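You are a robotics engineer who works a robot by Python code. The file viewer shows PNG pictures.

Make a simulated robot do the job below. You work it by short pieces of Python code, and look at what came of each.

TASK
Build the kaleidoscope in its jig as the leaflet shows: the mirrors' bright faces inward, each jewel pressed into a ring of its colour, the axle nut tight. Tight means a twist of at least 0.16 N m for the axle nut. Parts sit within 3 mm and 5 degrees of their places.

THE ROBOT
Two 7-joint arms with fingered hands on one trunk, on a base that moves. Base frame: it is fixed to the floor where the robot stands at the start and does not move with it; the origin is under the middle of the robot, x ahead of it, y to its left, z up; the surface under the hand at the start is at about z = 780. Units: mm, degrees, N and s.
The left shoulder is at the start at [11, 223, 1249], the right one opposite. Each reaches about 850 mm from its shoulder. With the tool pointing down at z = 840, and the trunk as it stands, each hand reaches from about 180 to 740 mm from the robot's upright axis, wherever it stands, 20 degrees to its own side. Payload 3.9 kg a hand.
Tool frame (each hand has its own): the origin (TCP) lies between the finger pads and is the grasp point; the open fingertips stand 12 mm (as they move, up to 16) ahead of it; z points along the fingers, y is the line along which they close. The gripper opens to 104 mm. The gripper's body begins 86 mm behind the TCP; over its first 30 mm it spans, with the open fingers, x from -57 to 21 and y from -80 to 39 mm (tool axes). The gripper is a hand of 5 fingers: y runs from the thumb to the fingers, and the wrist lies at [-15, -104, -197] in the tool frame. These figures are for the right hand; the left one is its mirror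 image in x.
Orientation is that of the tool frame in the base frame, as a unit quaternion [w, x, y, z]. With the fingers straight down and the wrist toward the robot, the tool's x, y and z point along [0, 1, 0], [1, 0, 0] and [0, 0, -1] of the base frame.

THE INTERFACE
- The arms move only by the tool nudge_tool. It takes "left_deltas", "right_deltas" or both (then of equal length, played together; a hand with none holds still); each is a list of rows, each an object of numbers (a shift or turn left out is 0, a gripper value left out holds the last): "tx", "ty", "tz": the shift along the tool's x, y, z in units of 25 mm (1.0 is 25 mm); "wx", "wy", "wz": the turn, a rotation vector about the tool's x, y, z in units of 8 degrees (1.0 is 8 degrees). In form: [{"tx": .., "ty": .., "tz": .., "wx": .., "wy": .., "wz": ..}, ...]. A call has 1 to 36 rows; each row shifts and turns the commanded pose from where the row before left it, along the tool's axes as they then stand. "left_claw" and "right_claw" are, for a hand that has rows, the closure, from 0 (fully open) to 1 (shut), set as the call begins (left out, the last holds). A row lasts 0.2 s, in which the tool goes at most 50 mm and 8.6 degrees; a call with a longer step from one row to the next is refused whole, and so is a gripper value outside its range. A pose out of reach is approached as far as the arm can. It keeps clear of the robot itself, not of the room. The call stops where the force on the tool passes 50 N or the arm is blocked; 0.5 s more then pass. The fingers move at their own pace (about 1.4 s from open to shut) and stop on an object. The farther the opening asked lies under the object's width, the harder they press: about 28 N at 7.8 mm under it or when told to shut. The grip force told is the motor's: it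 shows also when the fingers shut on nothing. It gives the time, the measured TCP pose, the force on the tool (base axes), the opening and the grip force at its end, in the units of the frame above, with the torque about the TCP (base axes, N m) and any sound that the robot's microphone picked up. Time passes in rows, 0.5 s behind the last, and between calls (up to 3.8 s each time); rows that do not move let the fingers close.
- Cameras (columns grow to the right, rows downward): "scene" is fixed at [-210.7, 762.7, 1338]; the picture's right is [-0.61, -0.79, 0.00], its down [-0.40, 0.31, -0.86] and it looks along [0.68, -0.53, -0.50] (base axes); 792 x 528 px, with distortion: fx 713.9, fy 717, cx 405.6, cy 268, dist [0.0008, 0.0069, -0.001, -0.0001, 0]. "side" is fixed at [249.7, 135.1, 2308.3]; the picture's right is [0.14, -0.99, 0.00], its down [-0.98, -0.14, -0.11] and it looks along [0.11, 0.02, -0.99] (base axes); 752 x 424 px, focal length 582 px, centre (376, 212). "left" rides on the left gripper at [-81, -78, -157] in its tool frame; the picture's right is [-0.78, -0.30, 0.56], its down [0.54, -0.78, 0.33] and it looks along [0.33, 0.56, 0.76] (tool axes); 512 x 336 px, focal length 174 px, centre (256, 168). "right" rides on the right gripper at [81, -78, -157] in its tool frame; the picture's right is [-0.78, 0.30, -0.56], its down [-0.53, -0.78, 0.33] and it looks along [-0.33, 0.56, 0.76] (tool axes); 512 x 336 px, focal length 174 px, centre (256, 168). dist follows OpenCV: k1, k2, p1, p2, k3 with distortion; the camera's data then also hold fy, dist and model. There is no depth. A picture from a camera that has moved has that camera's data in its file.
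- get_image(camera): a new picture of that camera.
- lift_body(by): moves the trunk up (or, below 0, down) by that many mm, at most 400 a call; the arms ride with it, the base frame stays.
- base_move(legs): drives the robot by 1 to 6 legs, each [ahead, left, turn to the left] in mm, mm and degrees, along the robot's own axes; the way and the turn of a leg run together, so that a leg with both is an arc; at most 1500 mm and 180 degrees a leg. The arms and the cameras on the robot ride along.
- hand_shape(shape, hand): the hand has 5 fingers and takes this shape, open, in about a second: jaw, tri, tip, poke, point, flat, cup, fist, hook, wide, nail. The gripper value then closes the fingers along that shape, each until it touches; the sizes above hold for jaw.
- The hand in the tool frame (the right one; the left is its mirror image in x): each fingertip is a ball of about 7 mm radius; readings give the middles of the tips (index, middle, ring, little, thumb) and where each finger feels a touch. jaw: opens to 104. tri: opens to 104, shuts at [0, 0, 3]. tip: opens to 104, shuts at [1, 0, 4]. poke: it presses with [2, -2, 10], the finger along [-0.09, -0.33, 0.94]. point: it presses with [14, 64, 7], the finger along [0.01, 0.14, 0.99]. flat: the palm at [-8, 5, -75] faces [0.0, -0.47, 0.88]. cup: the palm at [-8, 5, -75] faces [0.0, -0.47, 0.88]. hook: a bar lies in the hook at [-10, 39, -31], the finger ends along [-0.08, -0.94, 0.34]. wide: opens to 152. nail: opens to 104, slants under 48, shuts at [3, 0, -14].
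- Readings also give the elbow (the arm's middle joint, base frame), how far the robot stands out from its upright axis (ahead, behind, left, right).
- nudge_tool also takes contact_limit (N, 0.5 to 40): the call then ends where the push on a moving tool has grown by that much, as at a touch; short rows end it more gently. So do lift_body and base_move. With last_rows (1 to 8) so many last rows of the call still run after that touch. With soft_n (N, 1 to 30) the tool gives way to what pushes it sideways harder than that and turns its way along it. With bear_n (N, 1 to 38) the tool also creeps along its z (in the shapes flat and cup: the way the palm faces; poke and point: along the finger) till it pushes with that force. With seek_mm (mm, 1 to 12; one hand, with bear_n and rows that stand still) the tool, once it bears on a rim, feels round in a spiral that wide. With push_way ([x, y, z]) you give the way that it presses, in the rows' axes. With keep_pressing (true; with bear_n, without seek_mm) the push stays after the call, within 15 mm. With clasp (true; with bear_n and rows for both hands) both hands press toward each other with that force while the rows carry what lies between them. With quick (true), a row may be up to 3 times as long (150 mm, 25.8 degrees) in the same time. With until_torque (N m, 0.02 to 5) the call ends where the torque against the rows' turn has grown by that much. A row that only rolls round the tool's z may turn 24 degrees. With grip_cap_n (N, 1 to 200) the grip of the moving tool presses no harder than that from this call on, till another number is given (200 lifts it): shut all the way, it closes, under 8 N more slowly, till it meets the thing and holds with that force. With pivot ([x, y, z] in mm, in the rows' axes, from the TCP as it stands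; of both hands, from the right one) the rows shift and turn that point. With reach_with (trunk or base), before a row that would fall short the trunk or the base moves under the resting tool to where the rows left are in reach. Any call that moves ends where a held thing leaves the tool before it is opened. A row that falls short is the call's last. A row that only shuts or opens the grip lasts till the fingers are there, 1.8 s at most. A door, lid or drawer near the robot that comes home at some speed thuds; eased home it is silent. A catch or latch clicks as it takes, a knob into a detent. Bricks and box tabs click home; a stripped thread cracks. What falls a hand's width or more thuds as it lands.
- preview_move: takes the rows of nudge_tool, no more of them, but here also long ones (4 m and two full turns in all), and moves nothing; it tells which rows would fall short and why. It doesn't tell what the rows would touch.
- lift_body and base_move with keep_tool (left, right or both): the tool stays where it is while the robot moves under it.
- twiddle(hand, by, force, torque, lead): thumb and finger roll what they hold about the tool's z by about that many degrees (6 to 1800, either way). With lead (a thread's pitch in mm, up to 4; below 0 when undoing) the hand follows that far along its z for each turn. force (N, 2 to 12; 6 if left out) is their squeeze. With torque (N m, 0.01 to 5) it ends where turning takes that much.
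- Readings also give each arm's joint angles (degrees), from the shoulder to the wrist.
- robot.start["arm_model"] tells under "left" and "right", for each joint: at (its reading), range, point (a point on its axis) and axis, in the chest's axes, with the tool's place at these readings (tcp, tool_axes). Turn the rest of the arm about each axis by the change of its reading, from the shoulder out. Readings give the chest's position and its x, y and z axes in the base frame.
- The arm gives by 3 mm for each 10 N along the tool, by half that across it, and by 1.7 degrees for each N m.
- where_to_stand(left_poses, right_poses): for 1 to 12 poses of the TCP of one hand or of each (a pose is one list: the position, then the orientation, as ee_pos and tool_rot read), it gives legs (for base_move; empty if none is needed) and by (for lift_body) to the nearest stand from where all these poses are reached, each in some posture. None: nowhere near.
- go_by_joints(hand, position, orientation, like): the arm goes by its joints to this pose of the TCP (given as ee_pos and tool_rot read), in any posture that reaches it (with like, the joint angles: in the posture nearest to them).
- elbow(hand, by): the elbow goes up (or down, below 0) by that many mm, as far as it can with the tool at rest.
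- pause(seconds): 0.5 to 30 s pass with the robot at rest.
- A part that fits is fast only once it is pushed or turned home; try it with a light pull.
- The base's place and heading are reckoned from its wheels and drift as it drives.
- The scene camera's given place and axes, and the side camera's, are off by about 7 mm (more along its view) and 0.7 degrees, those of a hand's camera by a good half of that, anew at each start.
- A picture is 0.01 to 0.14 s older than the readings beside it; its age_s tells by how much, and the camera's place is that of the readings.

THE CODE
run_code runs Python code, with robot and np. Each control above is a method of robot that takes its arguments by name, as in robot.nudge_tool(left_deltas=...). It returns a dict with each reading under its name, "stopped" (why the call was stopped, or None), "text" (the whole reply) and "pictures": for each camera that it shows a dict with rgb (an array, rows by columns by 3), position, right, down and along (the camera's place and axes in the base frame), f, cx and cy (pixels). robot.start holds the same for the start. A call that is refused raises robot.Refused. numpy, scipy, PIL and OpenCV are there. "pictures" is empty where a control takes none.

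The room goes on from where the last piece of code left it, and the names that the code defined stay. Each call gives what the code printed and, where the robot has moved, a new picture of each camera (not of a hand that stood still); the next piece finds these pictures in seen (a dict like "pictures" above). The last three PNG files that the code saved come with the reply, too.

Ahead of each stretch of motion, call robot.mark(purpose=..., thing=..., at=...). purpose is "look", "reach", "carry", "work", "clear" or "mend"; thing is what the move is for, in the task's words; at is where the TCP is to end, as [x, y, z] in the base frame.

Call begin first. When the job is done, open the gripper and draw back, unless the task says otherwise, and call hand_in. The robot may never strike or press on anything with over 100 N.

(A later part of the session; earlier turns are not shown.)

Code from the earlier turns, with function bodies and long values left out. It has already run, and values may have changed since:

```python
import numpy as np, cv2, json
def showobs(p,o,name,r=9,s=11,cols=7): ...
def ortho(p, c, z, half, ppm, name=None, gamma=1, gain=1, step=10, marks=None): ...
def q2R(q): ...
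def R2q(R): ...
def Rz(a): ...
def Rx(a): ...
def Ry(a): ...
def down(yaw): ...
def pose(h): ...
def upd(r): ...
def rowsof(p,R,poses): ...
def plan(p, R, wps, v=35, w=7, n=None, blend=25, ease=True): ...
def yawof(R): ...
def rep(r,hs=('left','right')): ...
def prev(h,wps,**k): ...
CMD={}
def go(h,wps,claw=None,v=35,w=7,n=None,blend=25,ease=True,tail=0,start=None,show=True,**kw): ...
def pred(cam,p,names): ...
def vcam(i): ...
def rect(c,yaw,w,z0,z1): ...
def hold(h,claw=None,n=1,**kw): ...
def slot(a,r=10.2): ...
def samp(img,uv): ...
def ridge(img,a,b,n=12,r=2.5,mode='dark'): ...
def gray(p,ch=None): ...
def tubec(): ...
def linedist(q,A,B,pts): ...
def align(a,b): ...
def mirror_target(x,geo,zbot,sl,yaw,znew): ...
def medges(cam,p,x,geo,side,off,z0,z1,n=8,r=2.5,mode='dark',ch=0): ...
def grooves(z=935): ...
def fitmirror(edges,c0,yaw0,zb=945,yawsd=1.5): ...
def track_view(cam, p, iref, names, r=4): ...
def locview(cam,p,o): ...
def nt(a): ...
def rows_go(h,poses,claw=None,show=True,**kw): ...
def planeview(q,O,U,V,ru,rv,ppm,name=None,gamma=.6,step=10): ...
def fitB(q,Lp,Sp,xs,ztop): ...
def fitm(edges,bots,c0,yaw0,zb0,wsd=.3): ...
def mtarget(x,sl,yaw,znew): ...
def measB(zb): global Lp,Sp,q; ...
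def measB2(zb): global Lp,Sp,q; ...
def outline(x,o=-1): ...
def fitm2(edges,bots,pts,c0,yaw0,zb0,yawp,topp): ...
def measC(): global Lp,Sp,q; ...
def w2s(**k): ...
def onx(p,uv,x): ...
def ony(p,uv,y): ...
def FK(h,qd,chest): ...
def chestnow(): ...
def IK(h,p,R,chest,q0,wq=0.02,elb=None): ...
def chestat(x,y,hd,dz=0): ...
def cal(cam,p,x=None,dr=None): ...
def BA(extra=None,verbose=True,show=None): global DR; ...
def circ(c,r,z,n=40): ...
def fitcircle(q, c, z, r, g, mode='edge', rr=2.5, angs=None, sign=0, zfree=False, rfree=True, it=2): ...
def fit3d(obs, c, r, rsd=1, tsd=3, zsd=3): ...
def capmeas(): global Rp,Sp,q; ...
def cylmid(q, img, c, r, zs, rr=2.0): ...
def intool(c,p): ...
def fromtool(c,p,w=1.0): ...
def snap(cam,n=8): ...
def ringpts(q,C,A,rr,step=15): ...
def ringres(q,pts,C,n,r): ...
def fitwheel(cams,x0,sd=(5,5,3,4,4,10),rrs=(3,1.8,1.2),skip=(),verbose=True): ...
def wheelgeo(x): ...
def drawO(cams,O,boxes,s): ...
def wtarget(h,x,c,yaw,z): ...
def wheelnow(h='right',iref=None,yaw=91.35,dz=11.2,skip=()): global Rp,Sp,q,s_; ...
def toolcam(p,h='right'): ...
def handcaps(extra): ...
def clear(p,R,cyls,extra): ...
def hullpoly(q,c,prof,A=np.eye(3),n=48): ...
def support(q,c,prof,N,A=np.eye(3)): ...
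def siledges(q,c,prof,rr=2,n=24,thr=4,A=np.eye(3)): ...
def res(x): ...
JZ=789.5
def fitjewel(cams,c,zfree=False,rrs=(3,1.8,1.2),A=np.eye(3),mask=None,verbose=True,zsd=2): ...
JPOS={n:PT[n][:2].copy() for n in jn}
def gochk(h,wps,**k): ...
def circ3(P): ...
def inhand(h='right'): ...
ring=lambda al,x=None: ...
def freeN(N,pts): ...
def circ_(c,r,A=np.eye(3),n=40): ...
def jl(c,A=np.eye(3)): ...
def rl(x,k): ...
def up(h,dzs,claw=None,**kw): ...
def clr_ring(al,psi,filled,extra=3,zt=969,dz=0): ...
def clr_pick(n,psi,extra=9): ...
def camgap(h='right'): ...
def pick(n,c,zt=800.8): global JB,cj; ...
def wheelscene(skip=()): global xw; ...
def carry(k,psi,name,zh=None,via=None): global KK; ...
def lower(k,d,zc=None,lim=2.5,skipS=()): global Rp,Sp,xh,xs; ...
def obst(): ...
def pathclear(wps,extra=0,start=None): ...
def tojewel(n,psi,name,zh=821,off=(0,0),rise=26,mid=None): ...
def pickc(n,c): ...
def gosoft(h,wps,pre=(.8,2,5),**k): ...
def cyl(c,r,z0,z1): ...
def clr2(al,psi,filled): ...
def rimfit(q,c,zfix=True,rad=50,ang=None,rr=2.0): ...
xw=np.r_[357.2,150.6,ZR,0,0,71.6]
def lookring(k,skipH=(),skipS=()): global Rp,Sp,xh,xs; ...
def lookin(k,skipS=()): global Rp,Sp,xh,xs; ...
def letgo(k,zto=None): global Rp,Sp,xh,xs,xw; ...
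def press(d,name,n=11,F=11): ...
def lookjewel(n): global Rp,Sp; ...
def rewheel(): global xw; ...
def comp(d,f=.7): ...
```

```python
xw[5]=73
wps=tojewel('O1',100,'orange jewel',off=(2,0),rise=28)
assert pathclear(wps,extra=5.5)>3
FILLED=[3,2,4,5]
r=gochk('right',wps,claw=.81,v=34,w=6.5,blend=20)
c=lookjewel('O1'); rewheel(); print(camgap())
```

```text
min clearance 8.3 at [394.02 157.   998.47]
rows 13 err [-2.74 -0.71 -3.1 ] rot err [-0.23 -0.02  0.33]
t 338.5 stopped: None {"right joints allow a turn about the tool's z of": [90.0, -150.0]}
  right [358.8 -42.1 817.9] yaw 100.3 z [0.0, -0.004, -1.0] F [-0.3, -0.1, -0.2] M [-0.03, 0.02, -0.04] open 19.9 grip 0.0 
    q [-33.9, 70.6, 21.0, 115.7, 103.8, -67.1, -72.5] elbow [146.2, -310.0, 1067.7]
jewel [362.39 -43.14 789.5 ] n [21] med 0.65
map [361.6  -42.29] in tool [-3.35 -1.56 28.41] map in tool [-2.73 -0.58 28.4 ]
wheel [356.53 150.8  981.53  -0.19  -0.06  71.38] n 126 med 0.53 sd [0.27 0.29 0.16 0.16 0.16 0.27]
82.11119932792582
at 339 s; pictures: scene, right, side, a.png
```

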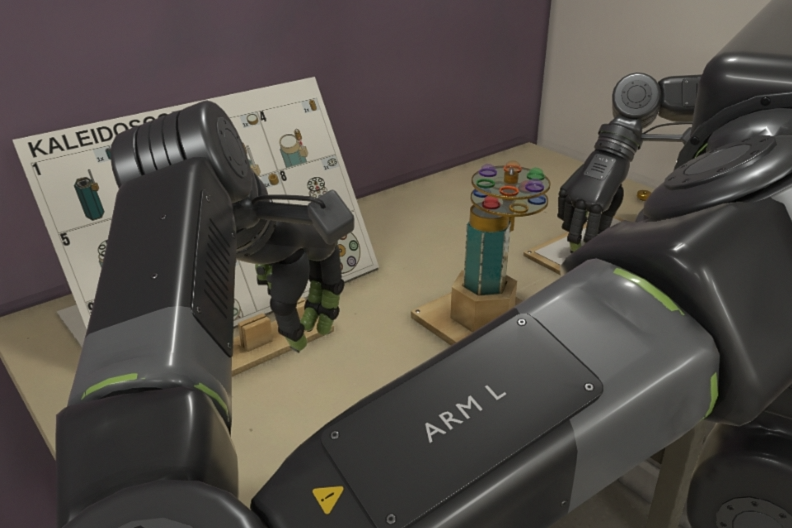

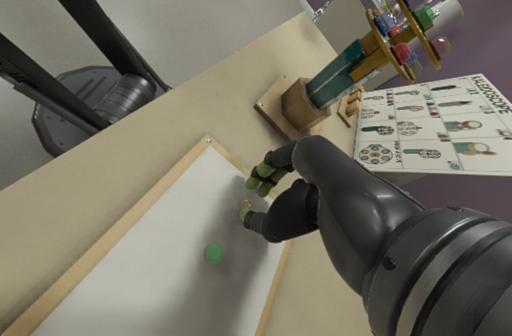

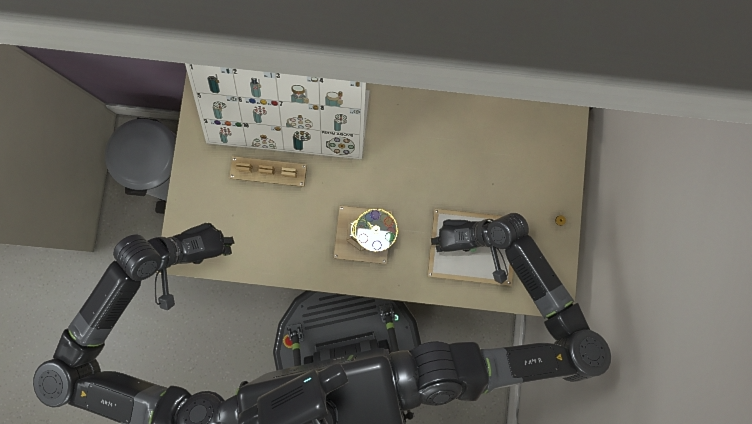

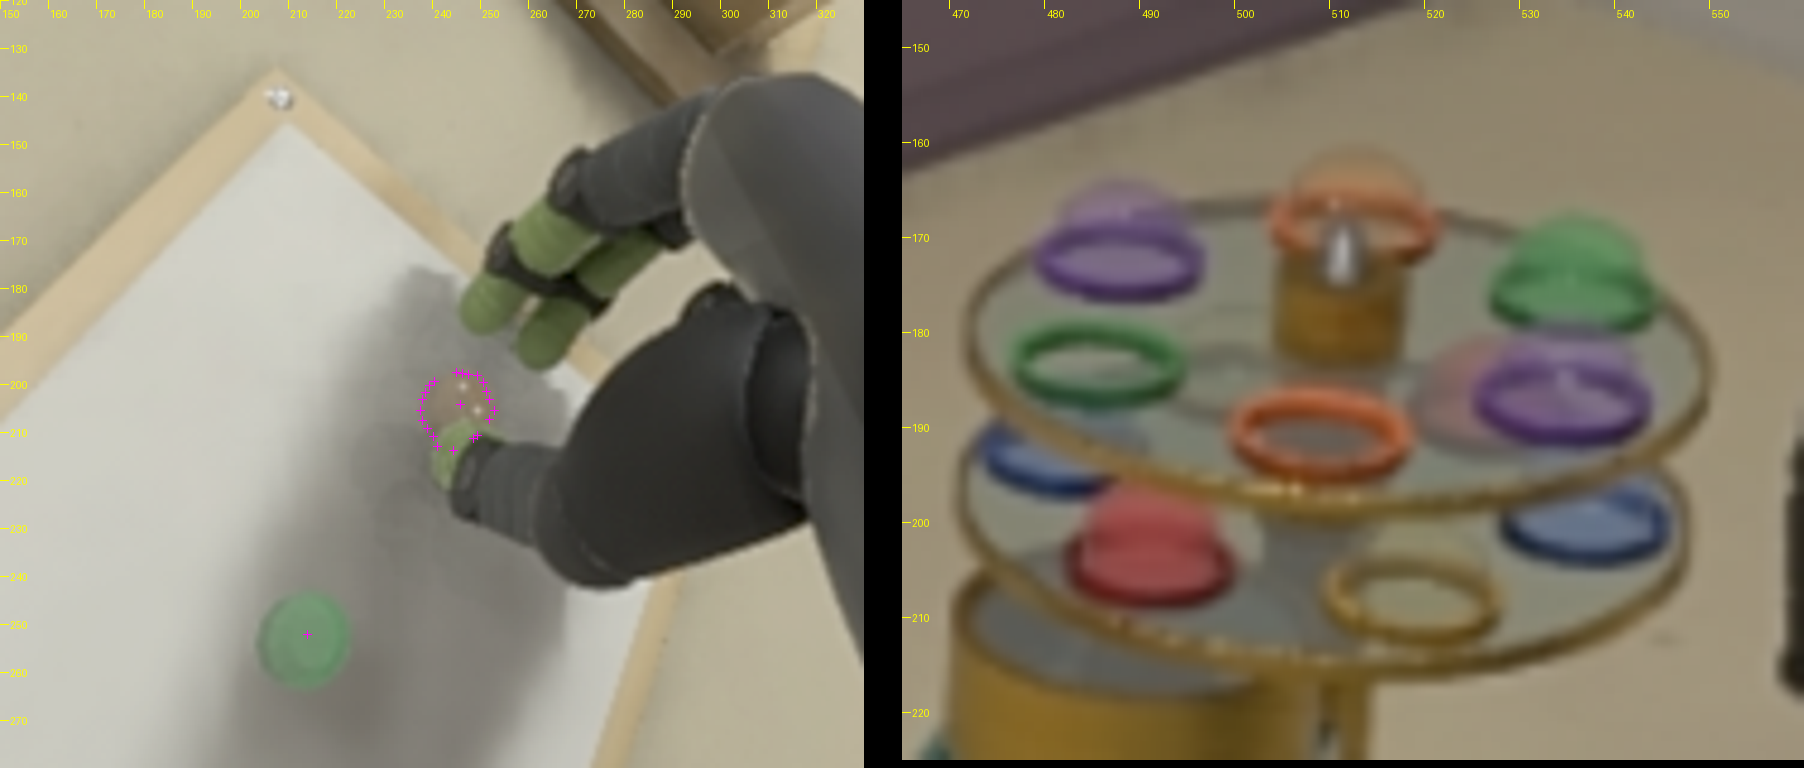

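```python
cc=(c*2+np.r_[JPOS['O1'],JZ])/3; cc[:2]+=.3*(pose('right')[0]-CMD['right'][0])[:2]
r=pick('O1',cc,zt=801.1)
```

```text
340.2 stopped in row 4 (right hand): the force on the tool changed by as much as was asked; the commanded pose now lies on the row's line, as far along as the tool got [363.2 -43.1 801.8] want [361.24 -42.17] F [-0.4, -0.4, 1.5]
t 341.1 stopped: None {'left_mean force': [-0.14, -0.04, -0.05], 'right_mean force': [-0.04, -0.39, 2.78], 'right_touch': [[5.3, 6.7, 3.8], [-5.3, 8.2, 3.5], None, None, [2.1, -9.9, 5.1]], "right joints allow a turn about the tool's z of": [180.0, -150.0]}
  right [363.3 -43.2 801.8] yaw 100.3 z [0.0, -0.004, -1.0] F [0.3, 0.2, 1.6] M [-0.04, 0.0, 0.01] open 11.5 grip 7.1 
    q [-31.1, 71.2, 15.5, 113.5, 103.5, -64.8, -74.3] elbow [152.0, -310.6, 1066.0]
  tips [[9.4, 13.0, 3.4], [-8.4, 11.6, 4.3], [-25.2, -7.2, -57.0], [-36.0, -8.1, -63.1], [-0.1, -14.0, 3.7]]
tips circle [1.42 0.64] 14.71586708662076
JB 12.299999999999955
jewel [362.6  -44.65 789.5 ] n [14] med 0.69
in tool [ 0.94 -1.25 12.31]
at 341 s; pictures: scene, right, side, a.png
```

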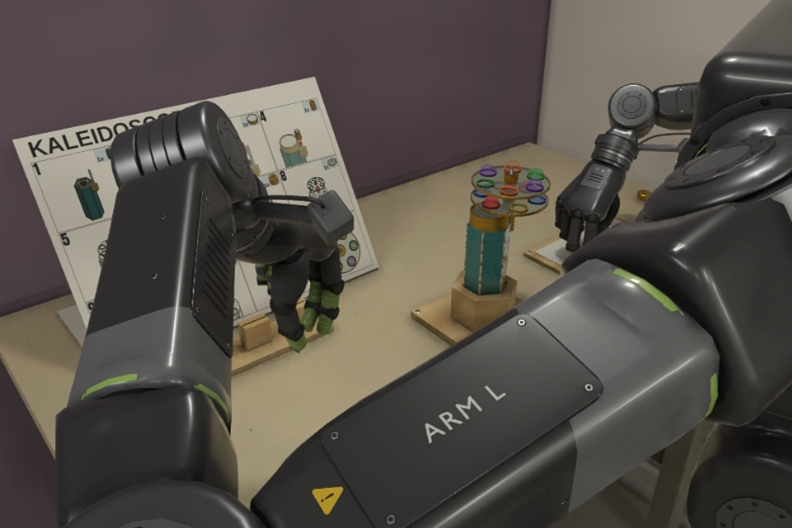

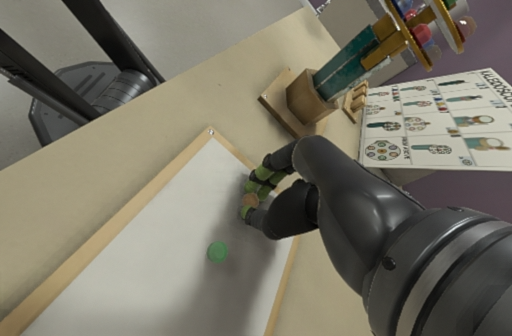

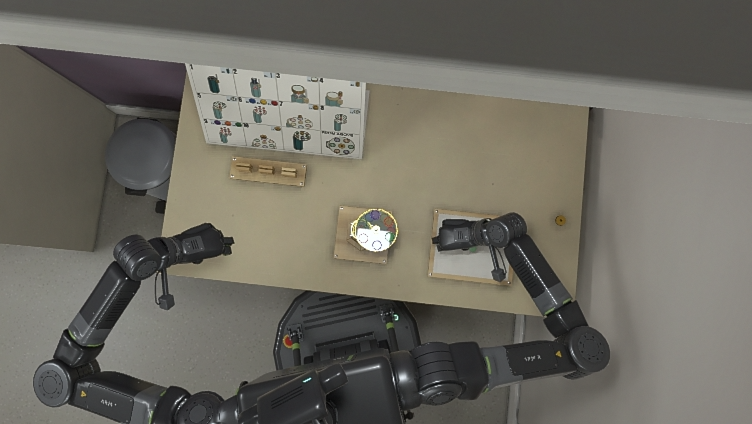

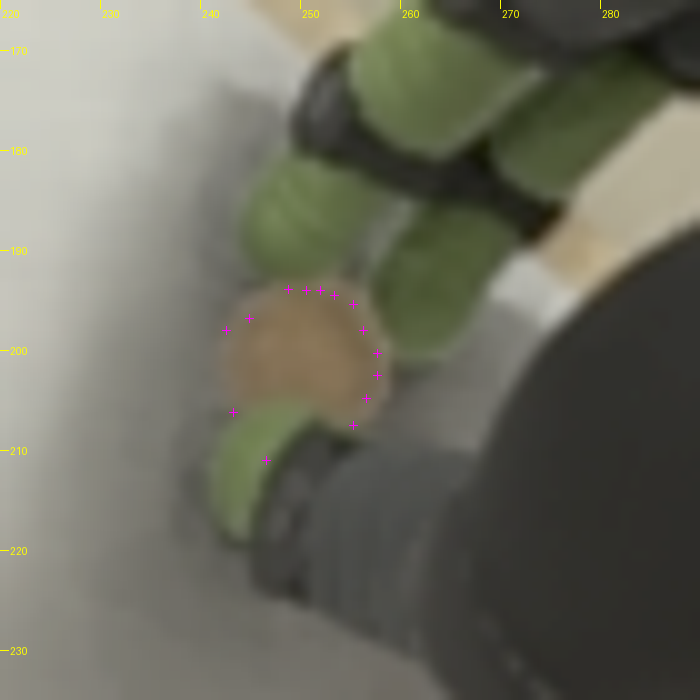

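```python
cj=np.array([.7,0.]); JB=12.0
print([(ps,round(float(clr2(xw[5]+60,ps,[xw[5]+120])),1)) for ps in range(91,112,3)])
wps=carry(1,100,'orange jewel',via=lambda tg,Rt,Rm:[(np.r_[tg[0]-6,70,tg[2]+20],Rm),(tg+[-3,-3,18],Rt)]); assert pathclear(wps)>5
r=gosoft('right',wps,pre=(.8,2,5)); print(r['right_touch'],camgap()); cj=inhand()-[0,.8]
d=lookring(1)
```

```text
[(91, 2.7), (94, 3.3), (97, 4.0), (100, 4.7), (103, 4.3), (106, 3.5), (109, 2.9)]
min clearance 9.1 at [ 334.09  177.19 1001.2 ]
err [ 1.11 -0.79  1.4 ]
t 345.5 stopped: None {'right_touch': [[5.7, 8.5, 4.0], [-4.9, 8.6, 4.4], None, None, [1.0, -8.0, 3.3]], "right joints allow a turn about the tool's z of": [20.0, -100.0]}
  right [ 335.2  176.4 1002.6] yaw 99.9 z [-0.004, 0.004, -1.0] F [-0.3, -0.1, -0.9] M [0.01, -0.02, 0.02] open 11.3 grip 6.8 
    q [-37.3, 123.7, 40.4, 131.1, 126.6, -36.3, -31.9] elbow [302.5, -202.7, 1296.1]
[[5.7, 8.5, 4.0], [-4.9, 8.6, 4.4], None, None, [1.0, -8.0, 3.3]] 107.19979263897957
tips circle [1.32 1.19] 14.311586401613441
wheel [357.21 149.66 981.72  -0.03  -0.19  71.26] n 106 med 0.40 sd [0.17 0.11 0.32 0.23 0.32 0.14]
jewel [334.63 176.03 990.61] n [19] med 0.74
ring in tool: kin [ 1.58  0.88 21.01] hand [ 1.06 -0.33 20.8 ]  jewel in tool: tips [1.32 0.89] hand [ 0.58 -0.32 11.99]
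at 345 s; pictures: scene, right, side, a.png
```

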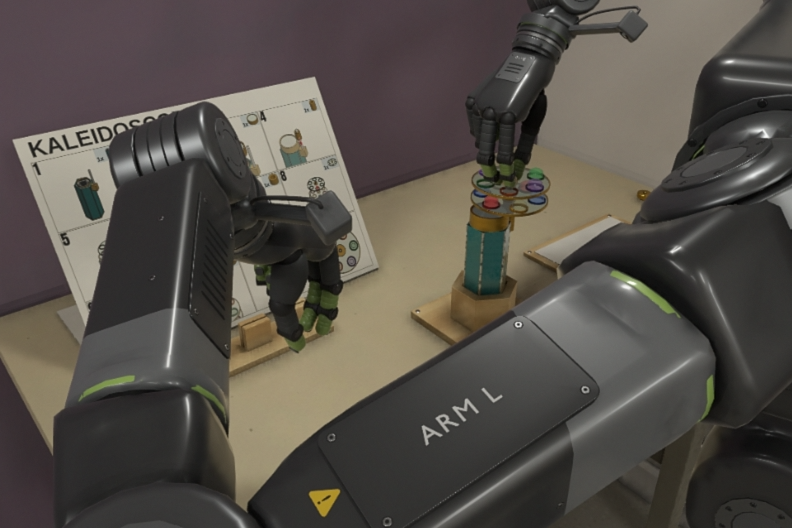

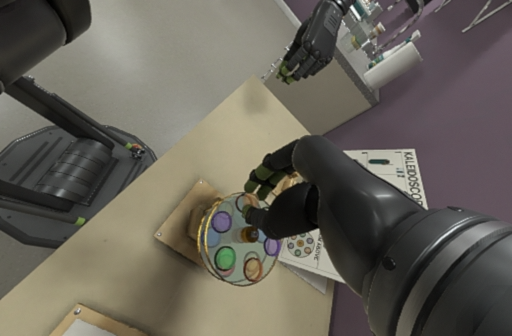

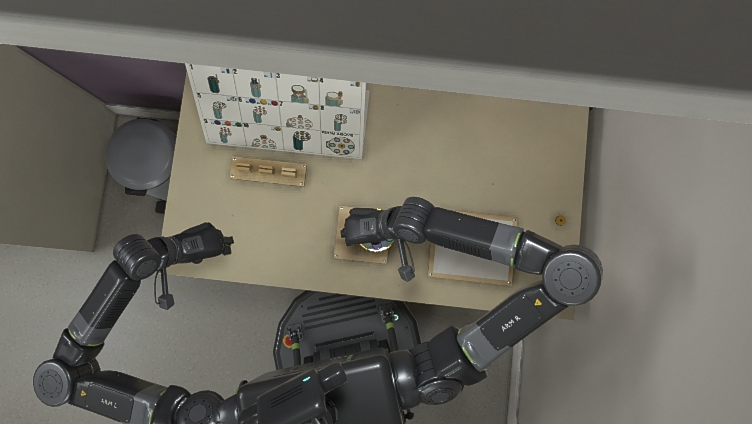

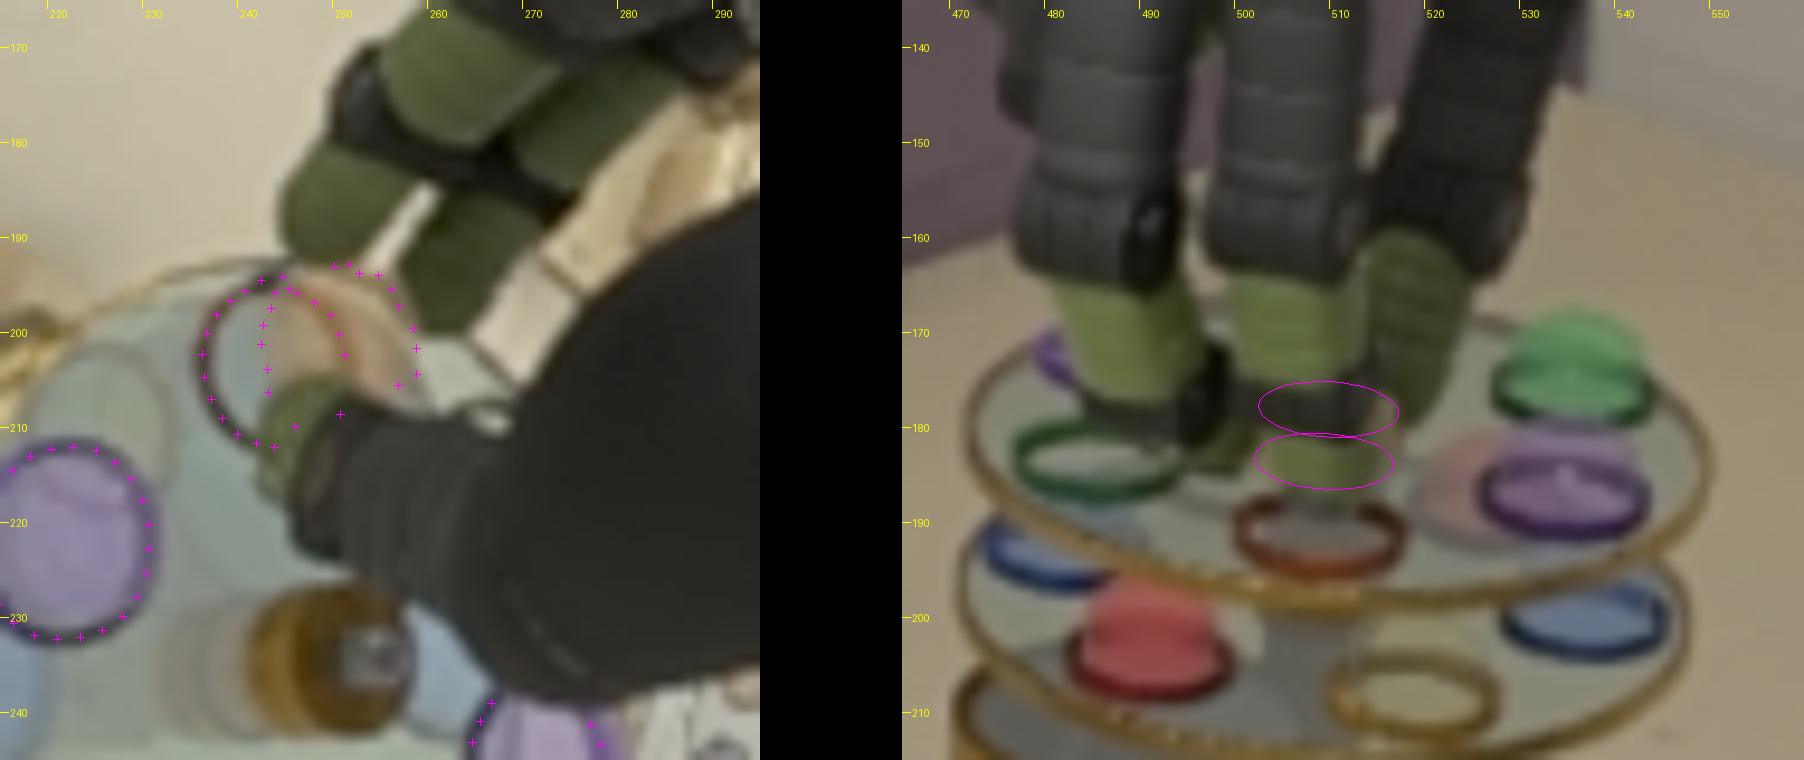

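```python
lower(1,comp([.4,0],.5))
```

```text
shift [-0.08 -0.48]
347.5 stopped in row 6 (right hand): the force on the tool changed by as much as was asked; the commanded pose now lies on the row's line, as far along as the tool got [335.5 174.9 990.7] want [335.36 175.94] F [0.3, 0.4, 1.4] [[5.9, 7.5, 3.7], [-4.8, 7.8, 4.7], None, None, [1.1, -7.8, 3.1]] None
wheel [357.69 148.28 982.37  -2.96   3.45  71.58] n 101 med 0.36 sd [0.2  0.11 0.36 0.31 0.35 0.14]
ring in tool: kin [ 1.71  2.3  11.14] hand [ 1.   -0.4  11.11] jewel [1.32 0.89] 12.0
at 347 s; pictures: scene, right, side, a.png
```

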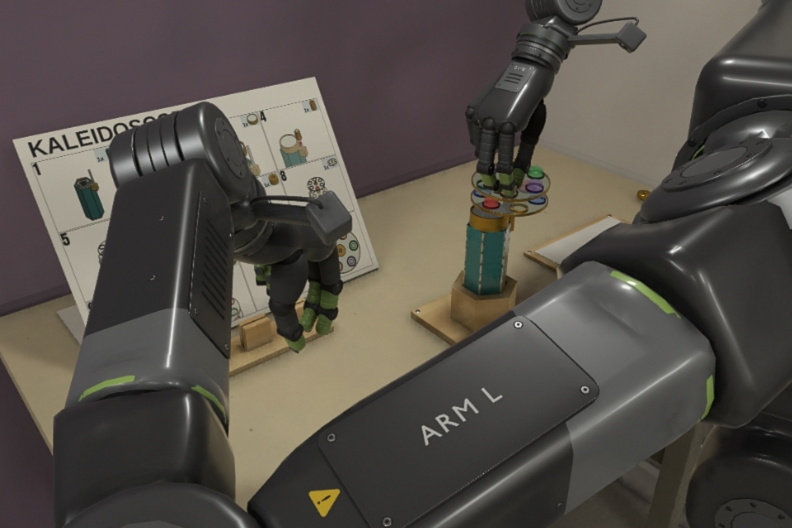

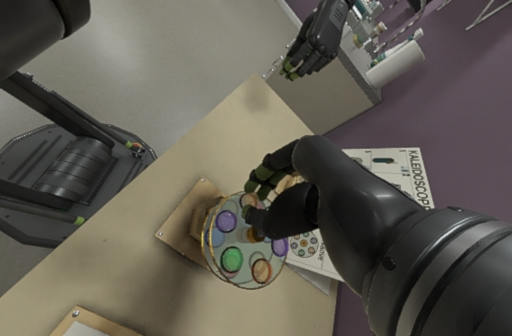

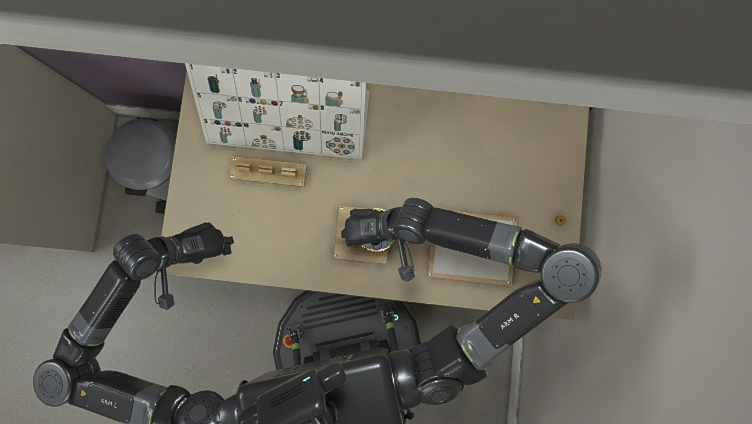

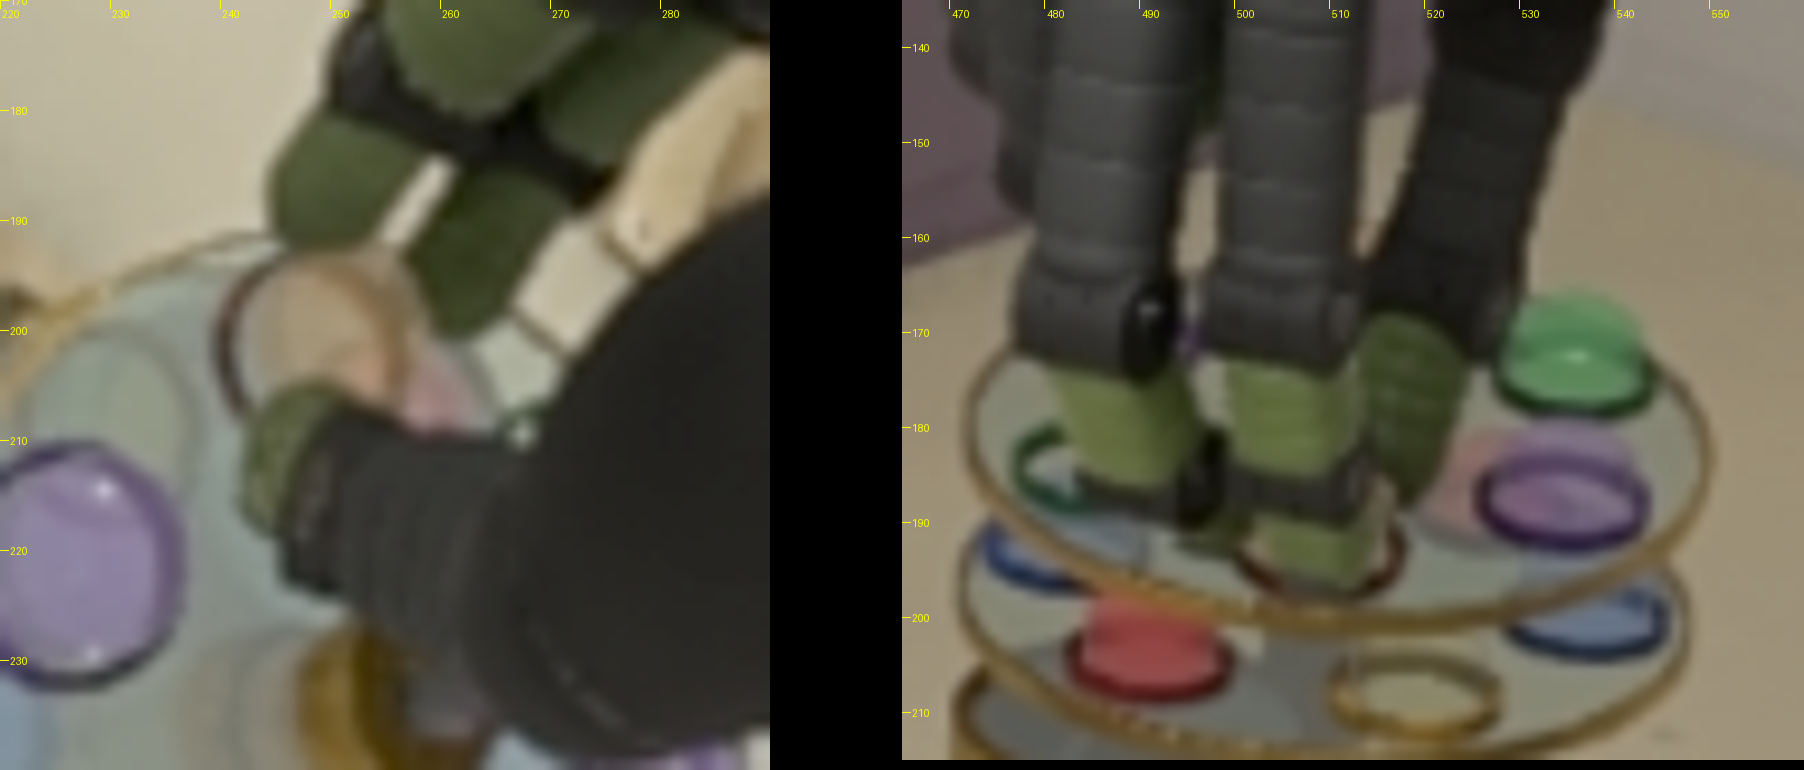

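```python
d=letgo(1)
```

```text
t 349.4 None [ 335.4  176.  1005.6] F [-0.4, 0.4, -0.5] open 17.2 touch None heard None
wheel [358.25 148.96 981.51  -0.16  -0.13  70.87] n 111 med 0.35 sd [0.15 0.11 0.3  0.29 0.31 0.13]
ring in tool: kin [ 1.44  1.45 24.01] hand [ 0.06 -0.66 24.09]
at 349 s; pictures: scene, right, side, a.png
```

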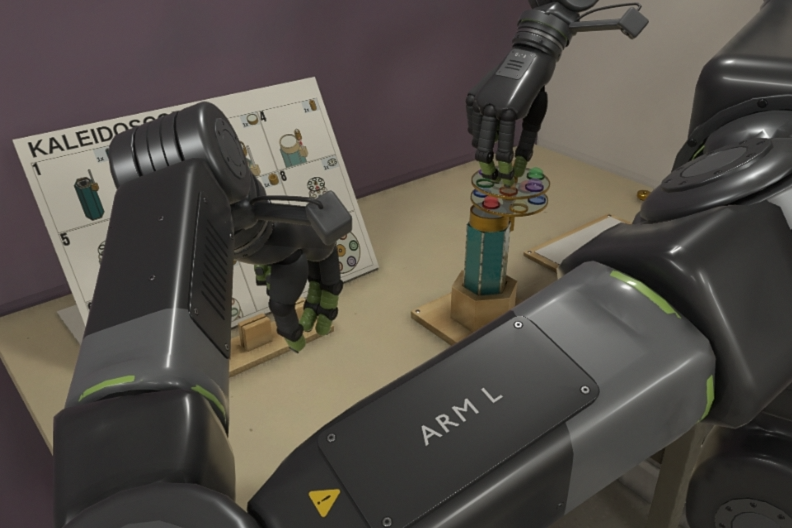

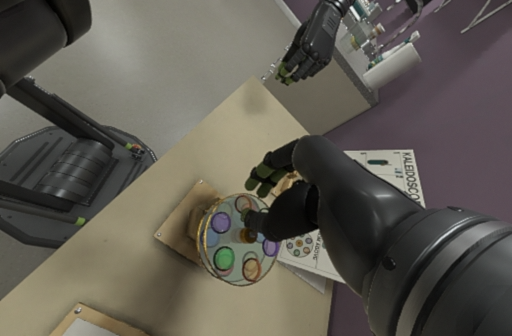

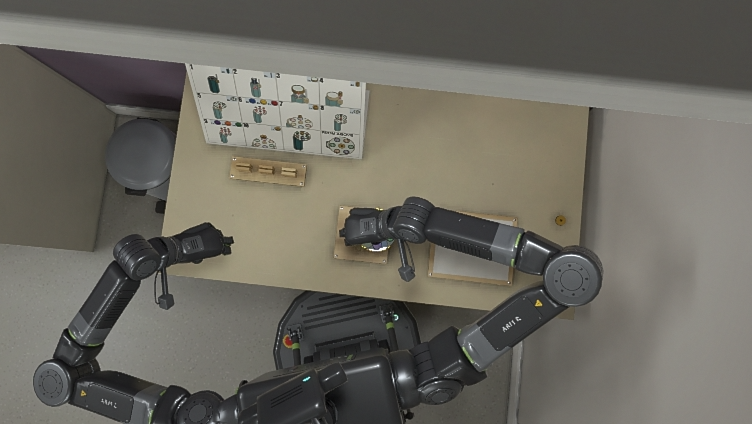

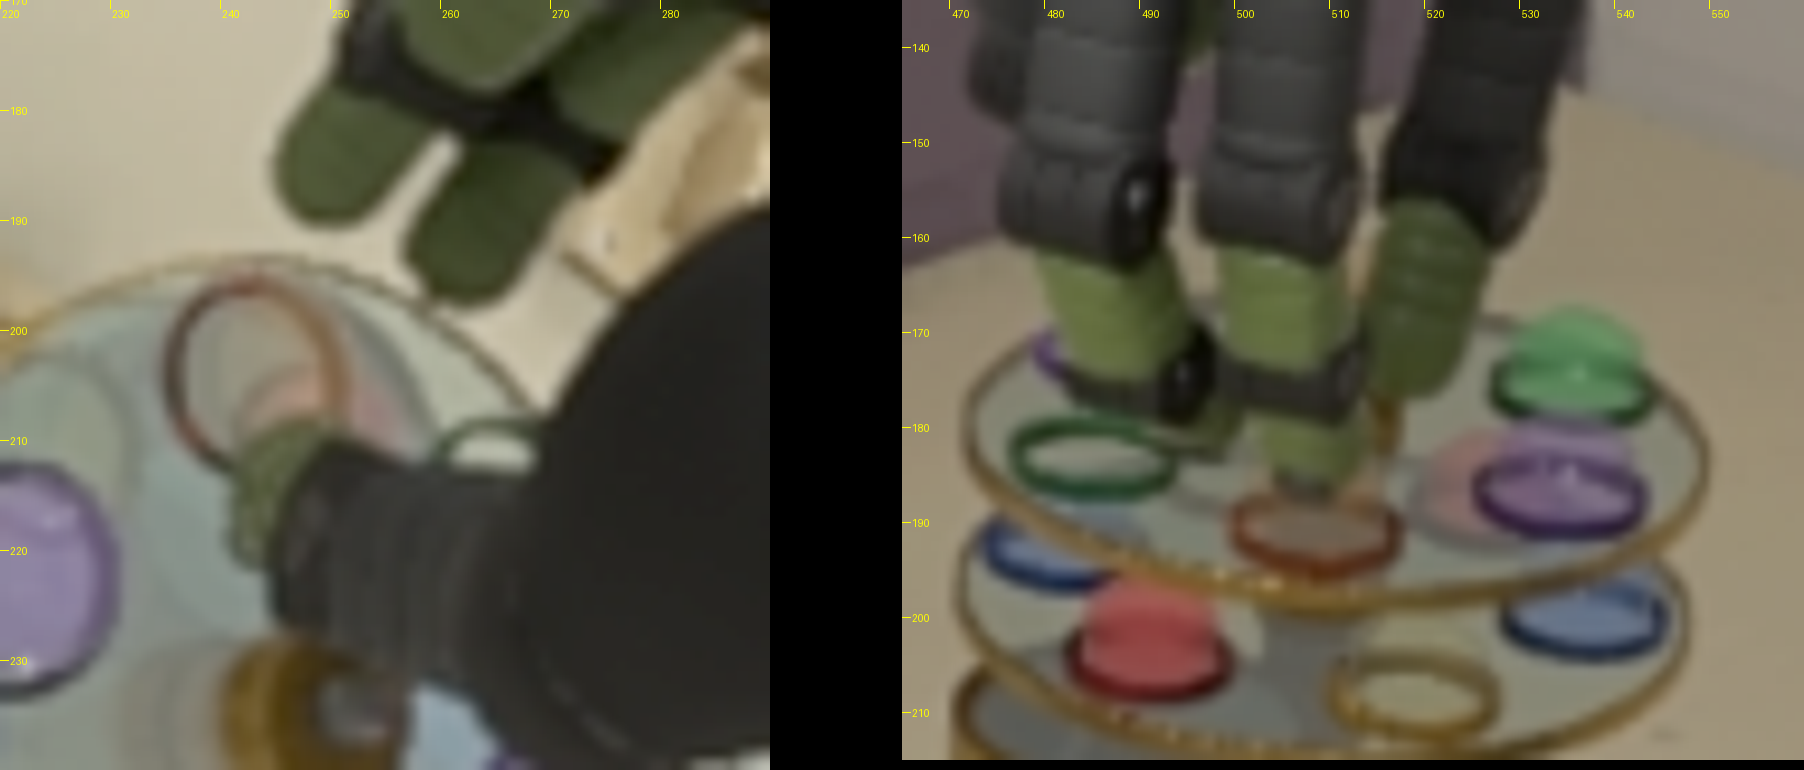

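```python
r=press([0,.2],'orange jewel')
```

```text
352.2 None [334.  177.9 998.4] F [-0.3, -1.4, 10.9] [None, None, None, None, [-0.4, -2.8, 7.3]] HEARD snap
at 352 s; pictures: scene, right, side, a.png
```

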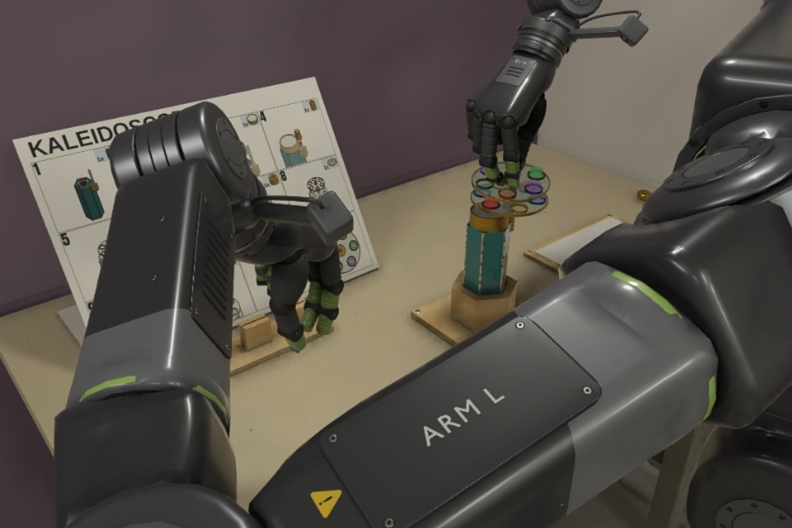

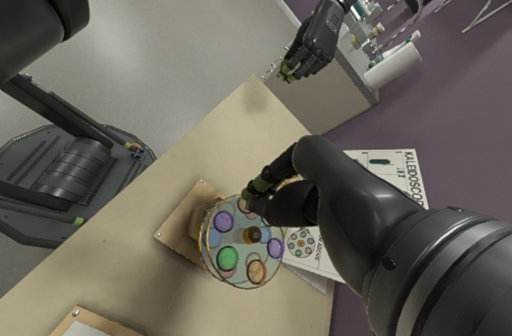

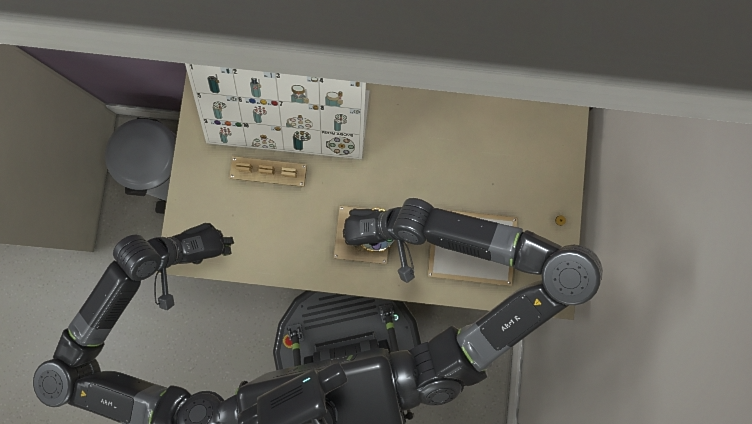

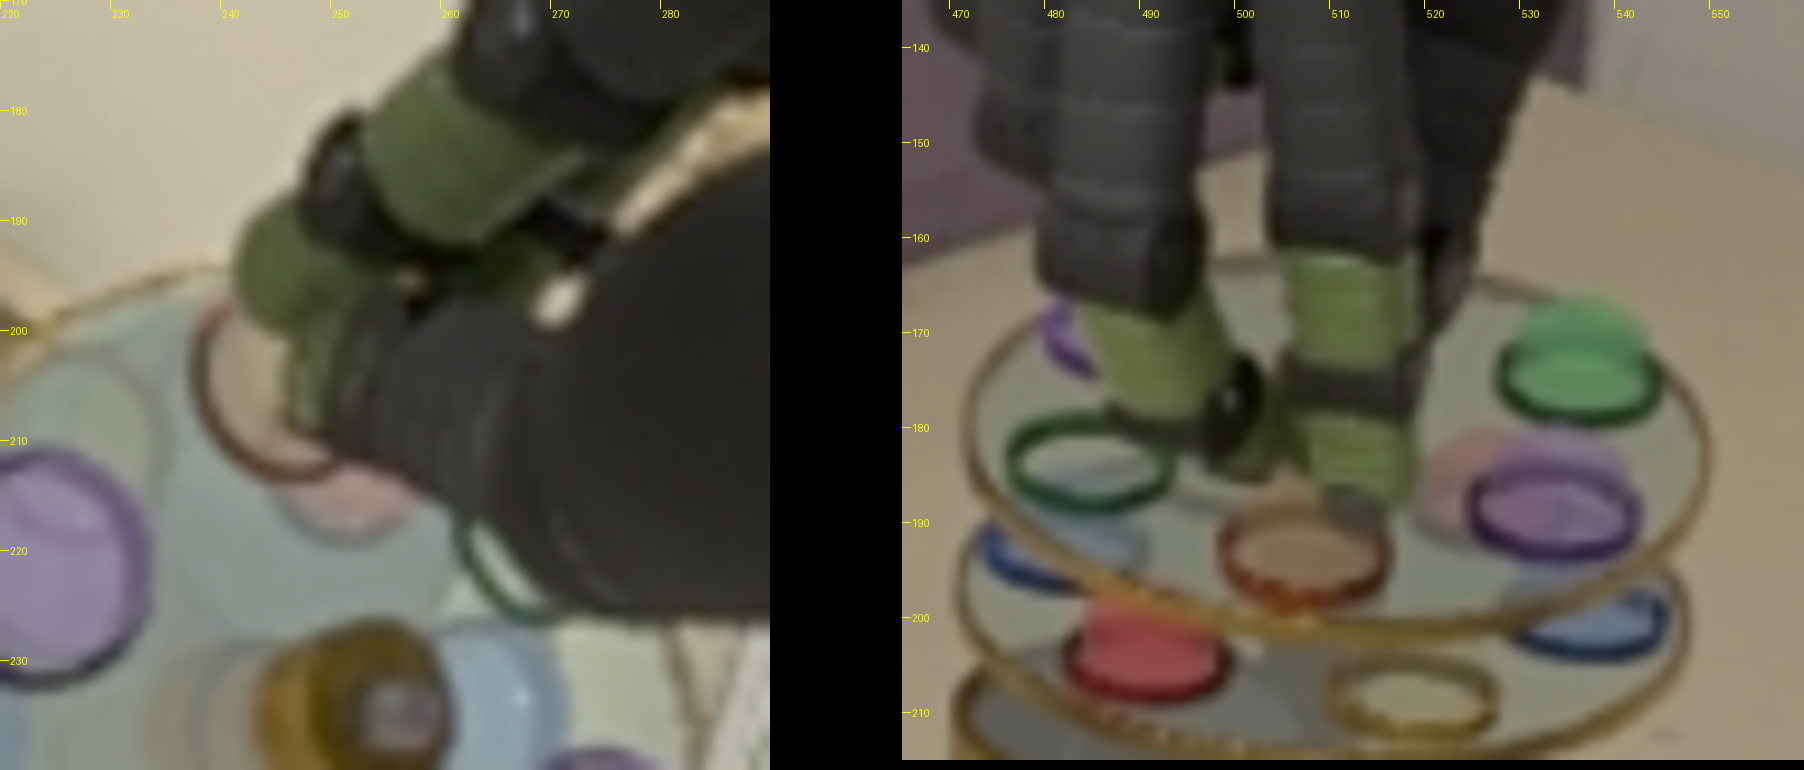

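```python
xw[5]=68.5
wps=tojewel('G2',97,'green jewel',off=(-2,2),rise=30)
assert pathclear(wps,extra=5.5)>3
FILLED=[3,2,4,5,1]
r=gochk('right',wps,claw=.81,v=34,w=6.5,blend=20)
c=lookjewel('G2'); rewheel(); print(camgap())
```

```text
min clearance 5.4 at [ 333.87  178.03 1000.33]
rows 15 err [ 0.99 -3.11 -3.4 ] rot err [ 0.  0. -0.]
t 356.1 stopped: None {"right joints allow a turn about the tool's z of": [190.0, -140.0]}
  right [ 359.1 -106.5  817.6] yaw 97.0 z [0.0, 0.0, -1.0] F [-0.9, 0.1, -0.4] M [-0.03, -0.01, -0.01] open 20.7 grip 0.0 
    q [-30.8, 54.6, 33.3, 110.0, 97.1, -86.9, -77.7] elbow [94.0, -287.1, 1000.7]
jewel [ 359.46 -104.51  789.5 ] n [22] med 0.89
map [ 358.12 -104.29] in tool [-0.6   1.93 28.1 ] map in tool [ 0.7   2.31 28.1 ]
wheel [356.79 150.5  981.7   -0.35  -0.03  69.22] n 119 med 0.48 sd [0.35 0.38 0.22 0.16 0.16 0.28]
53.17625891468851
at 356 s; pictures: scene, right, side, a.png
```

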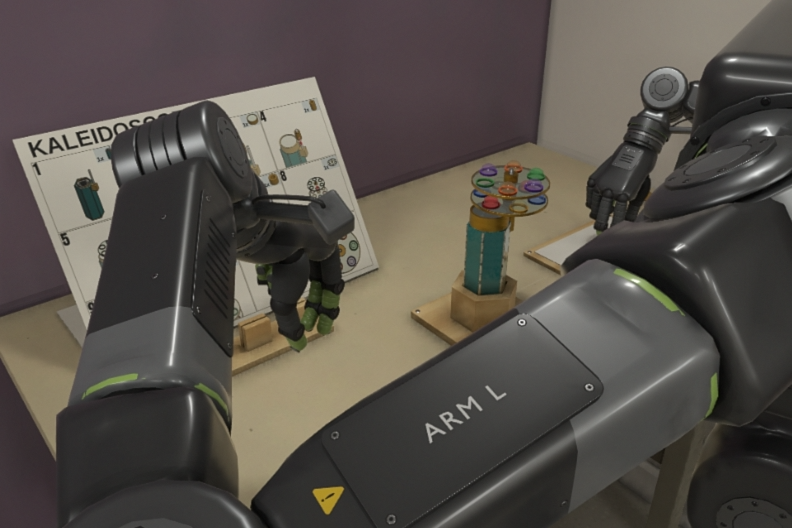

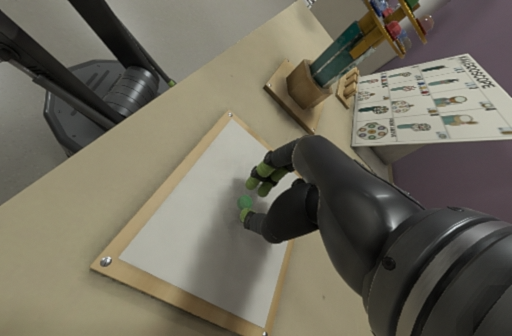

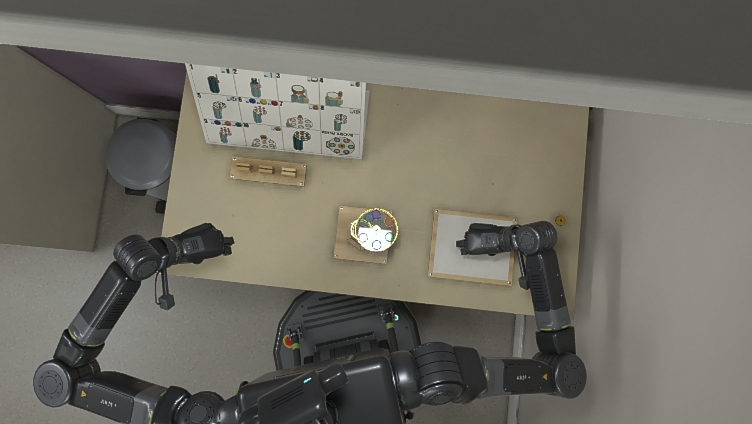

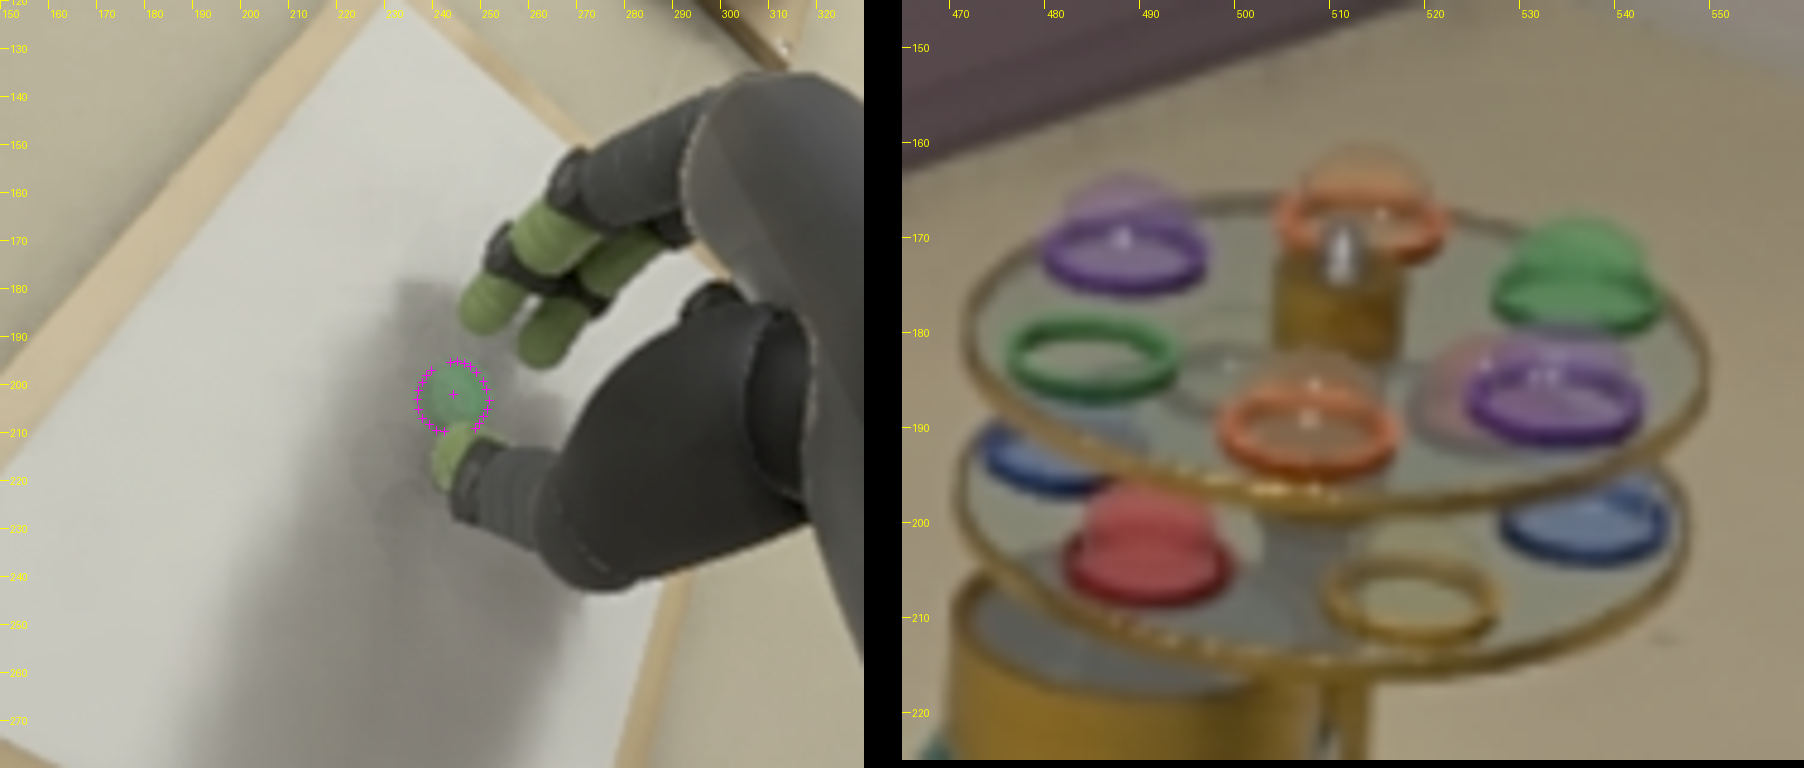

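```python
cc=(c*2+np.r_[JPOS['G2'],JZ])/3; cc[:2]+=.3*(pose('right')[0]-CMD['right'][0])[:2]
r=pick('G2',cc,zt=801.1)
```

```text
358.5 stopped in row 4 (right hand): the force on the tool changed by as much as was asked; the commanded pose now lies on the row's line, as far along as the tool got [ 357.9 -102.7  802.4] want [ 359.3  -104.47] F [-0.5, 0.1, 0.1]
t 359.5 stopped: None {'left_mean force': [0.08, 0.14, 0.06], 'right_mean force': [-0.04, -0.14, 0.39], 'right_touch': [[5.0, 10.0, 5.4], [-5.5, 8.5, 3.2], None, None, [0.0, -8.2, 3.6]], "right joints allow a turn about the tool's z of": [190.0, -140.0]}
  right [ 358.1 -102.7  802.5] yaw 97.0 z [0.0, -0.002, -1.0] F [0.5, 0.0, 0.4] M [-0.01, 0.02, -0.03] open 11.1 grip 6.8 
    q [-30.0, 54.0, 30.6, 108.9, 95.7, -85.3, -78.9] elbow [96.7, -286.4, 993.4]
  tips [[8.9, 13.3, 4.4], [-9.0, 11.4, 4.0], [-25.3, -7.3, -57.7], [-35.7, -9.0, -63.5], [-0.1, -13.0, 2.6]]
tips circle [1.13 1.27] 14.322934605920336
JB 13.0
jewel [ 356.81 -103.21  789.5 ] n [11] med 0.36
in tool [ 1.34 -0.33 13.  ]
at 359 s; pictures: scene, right, side, a.png
```

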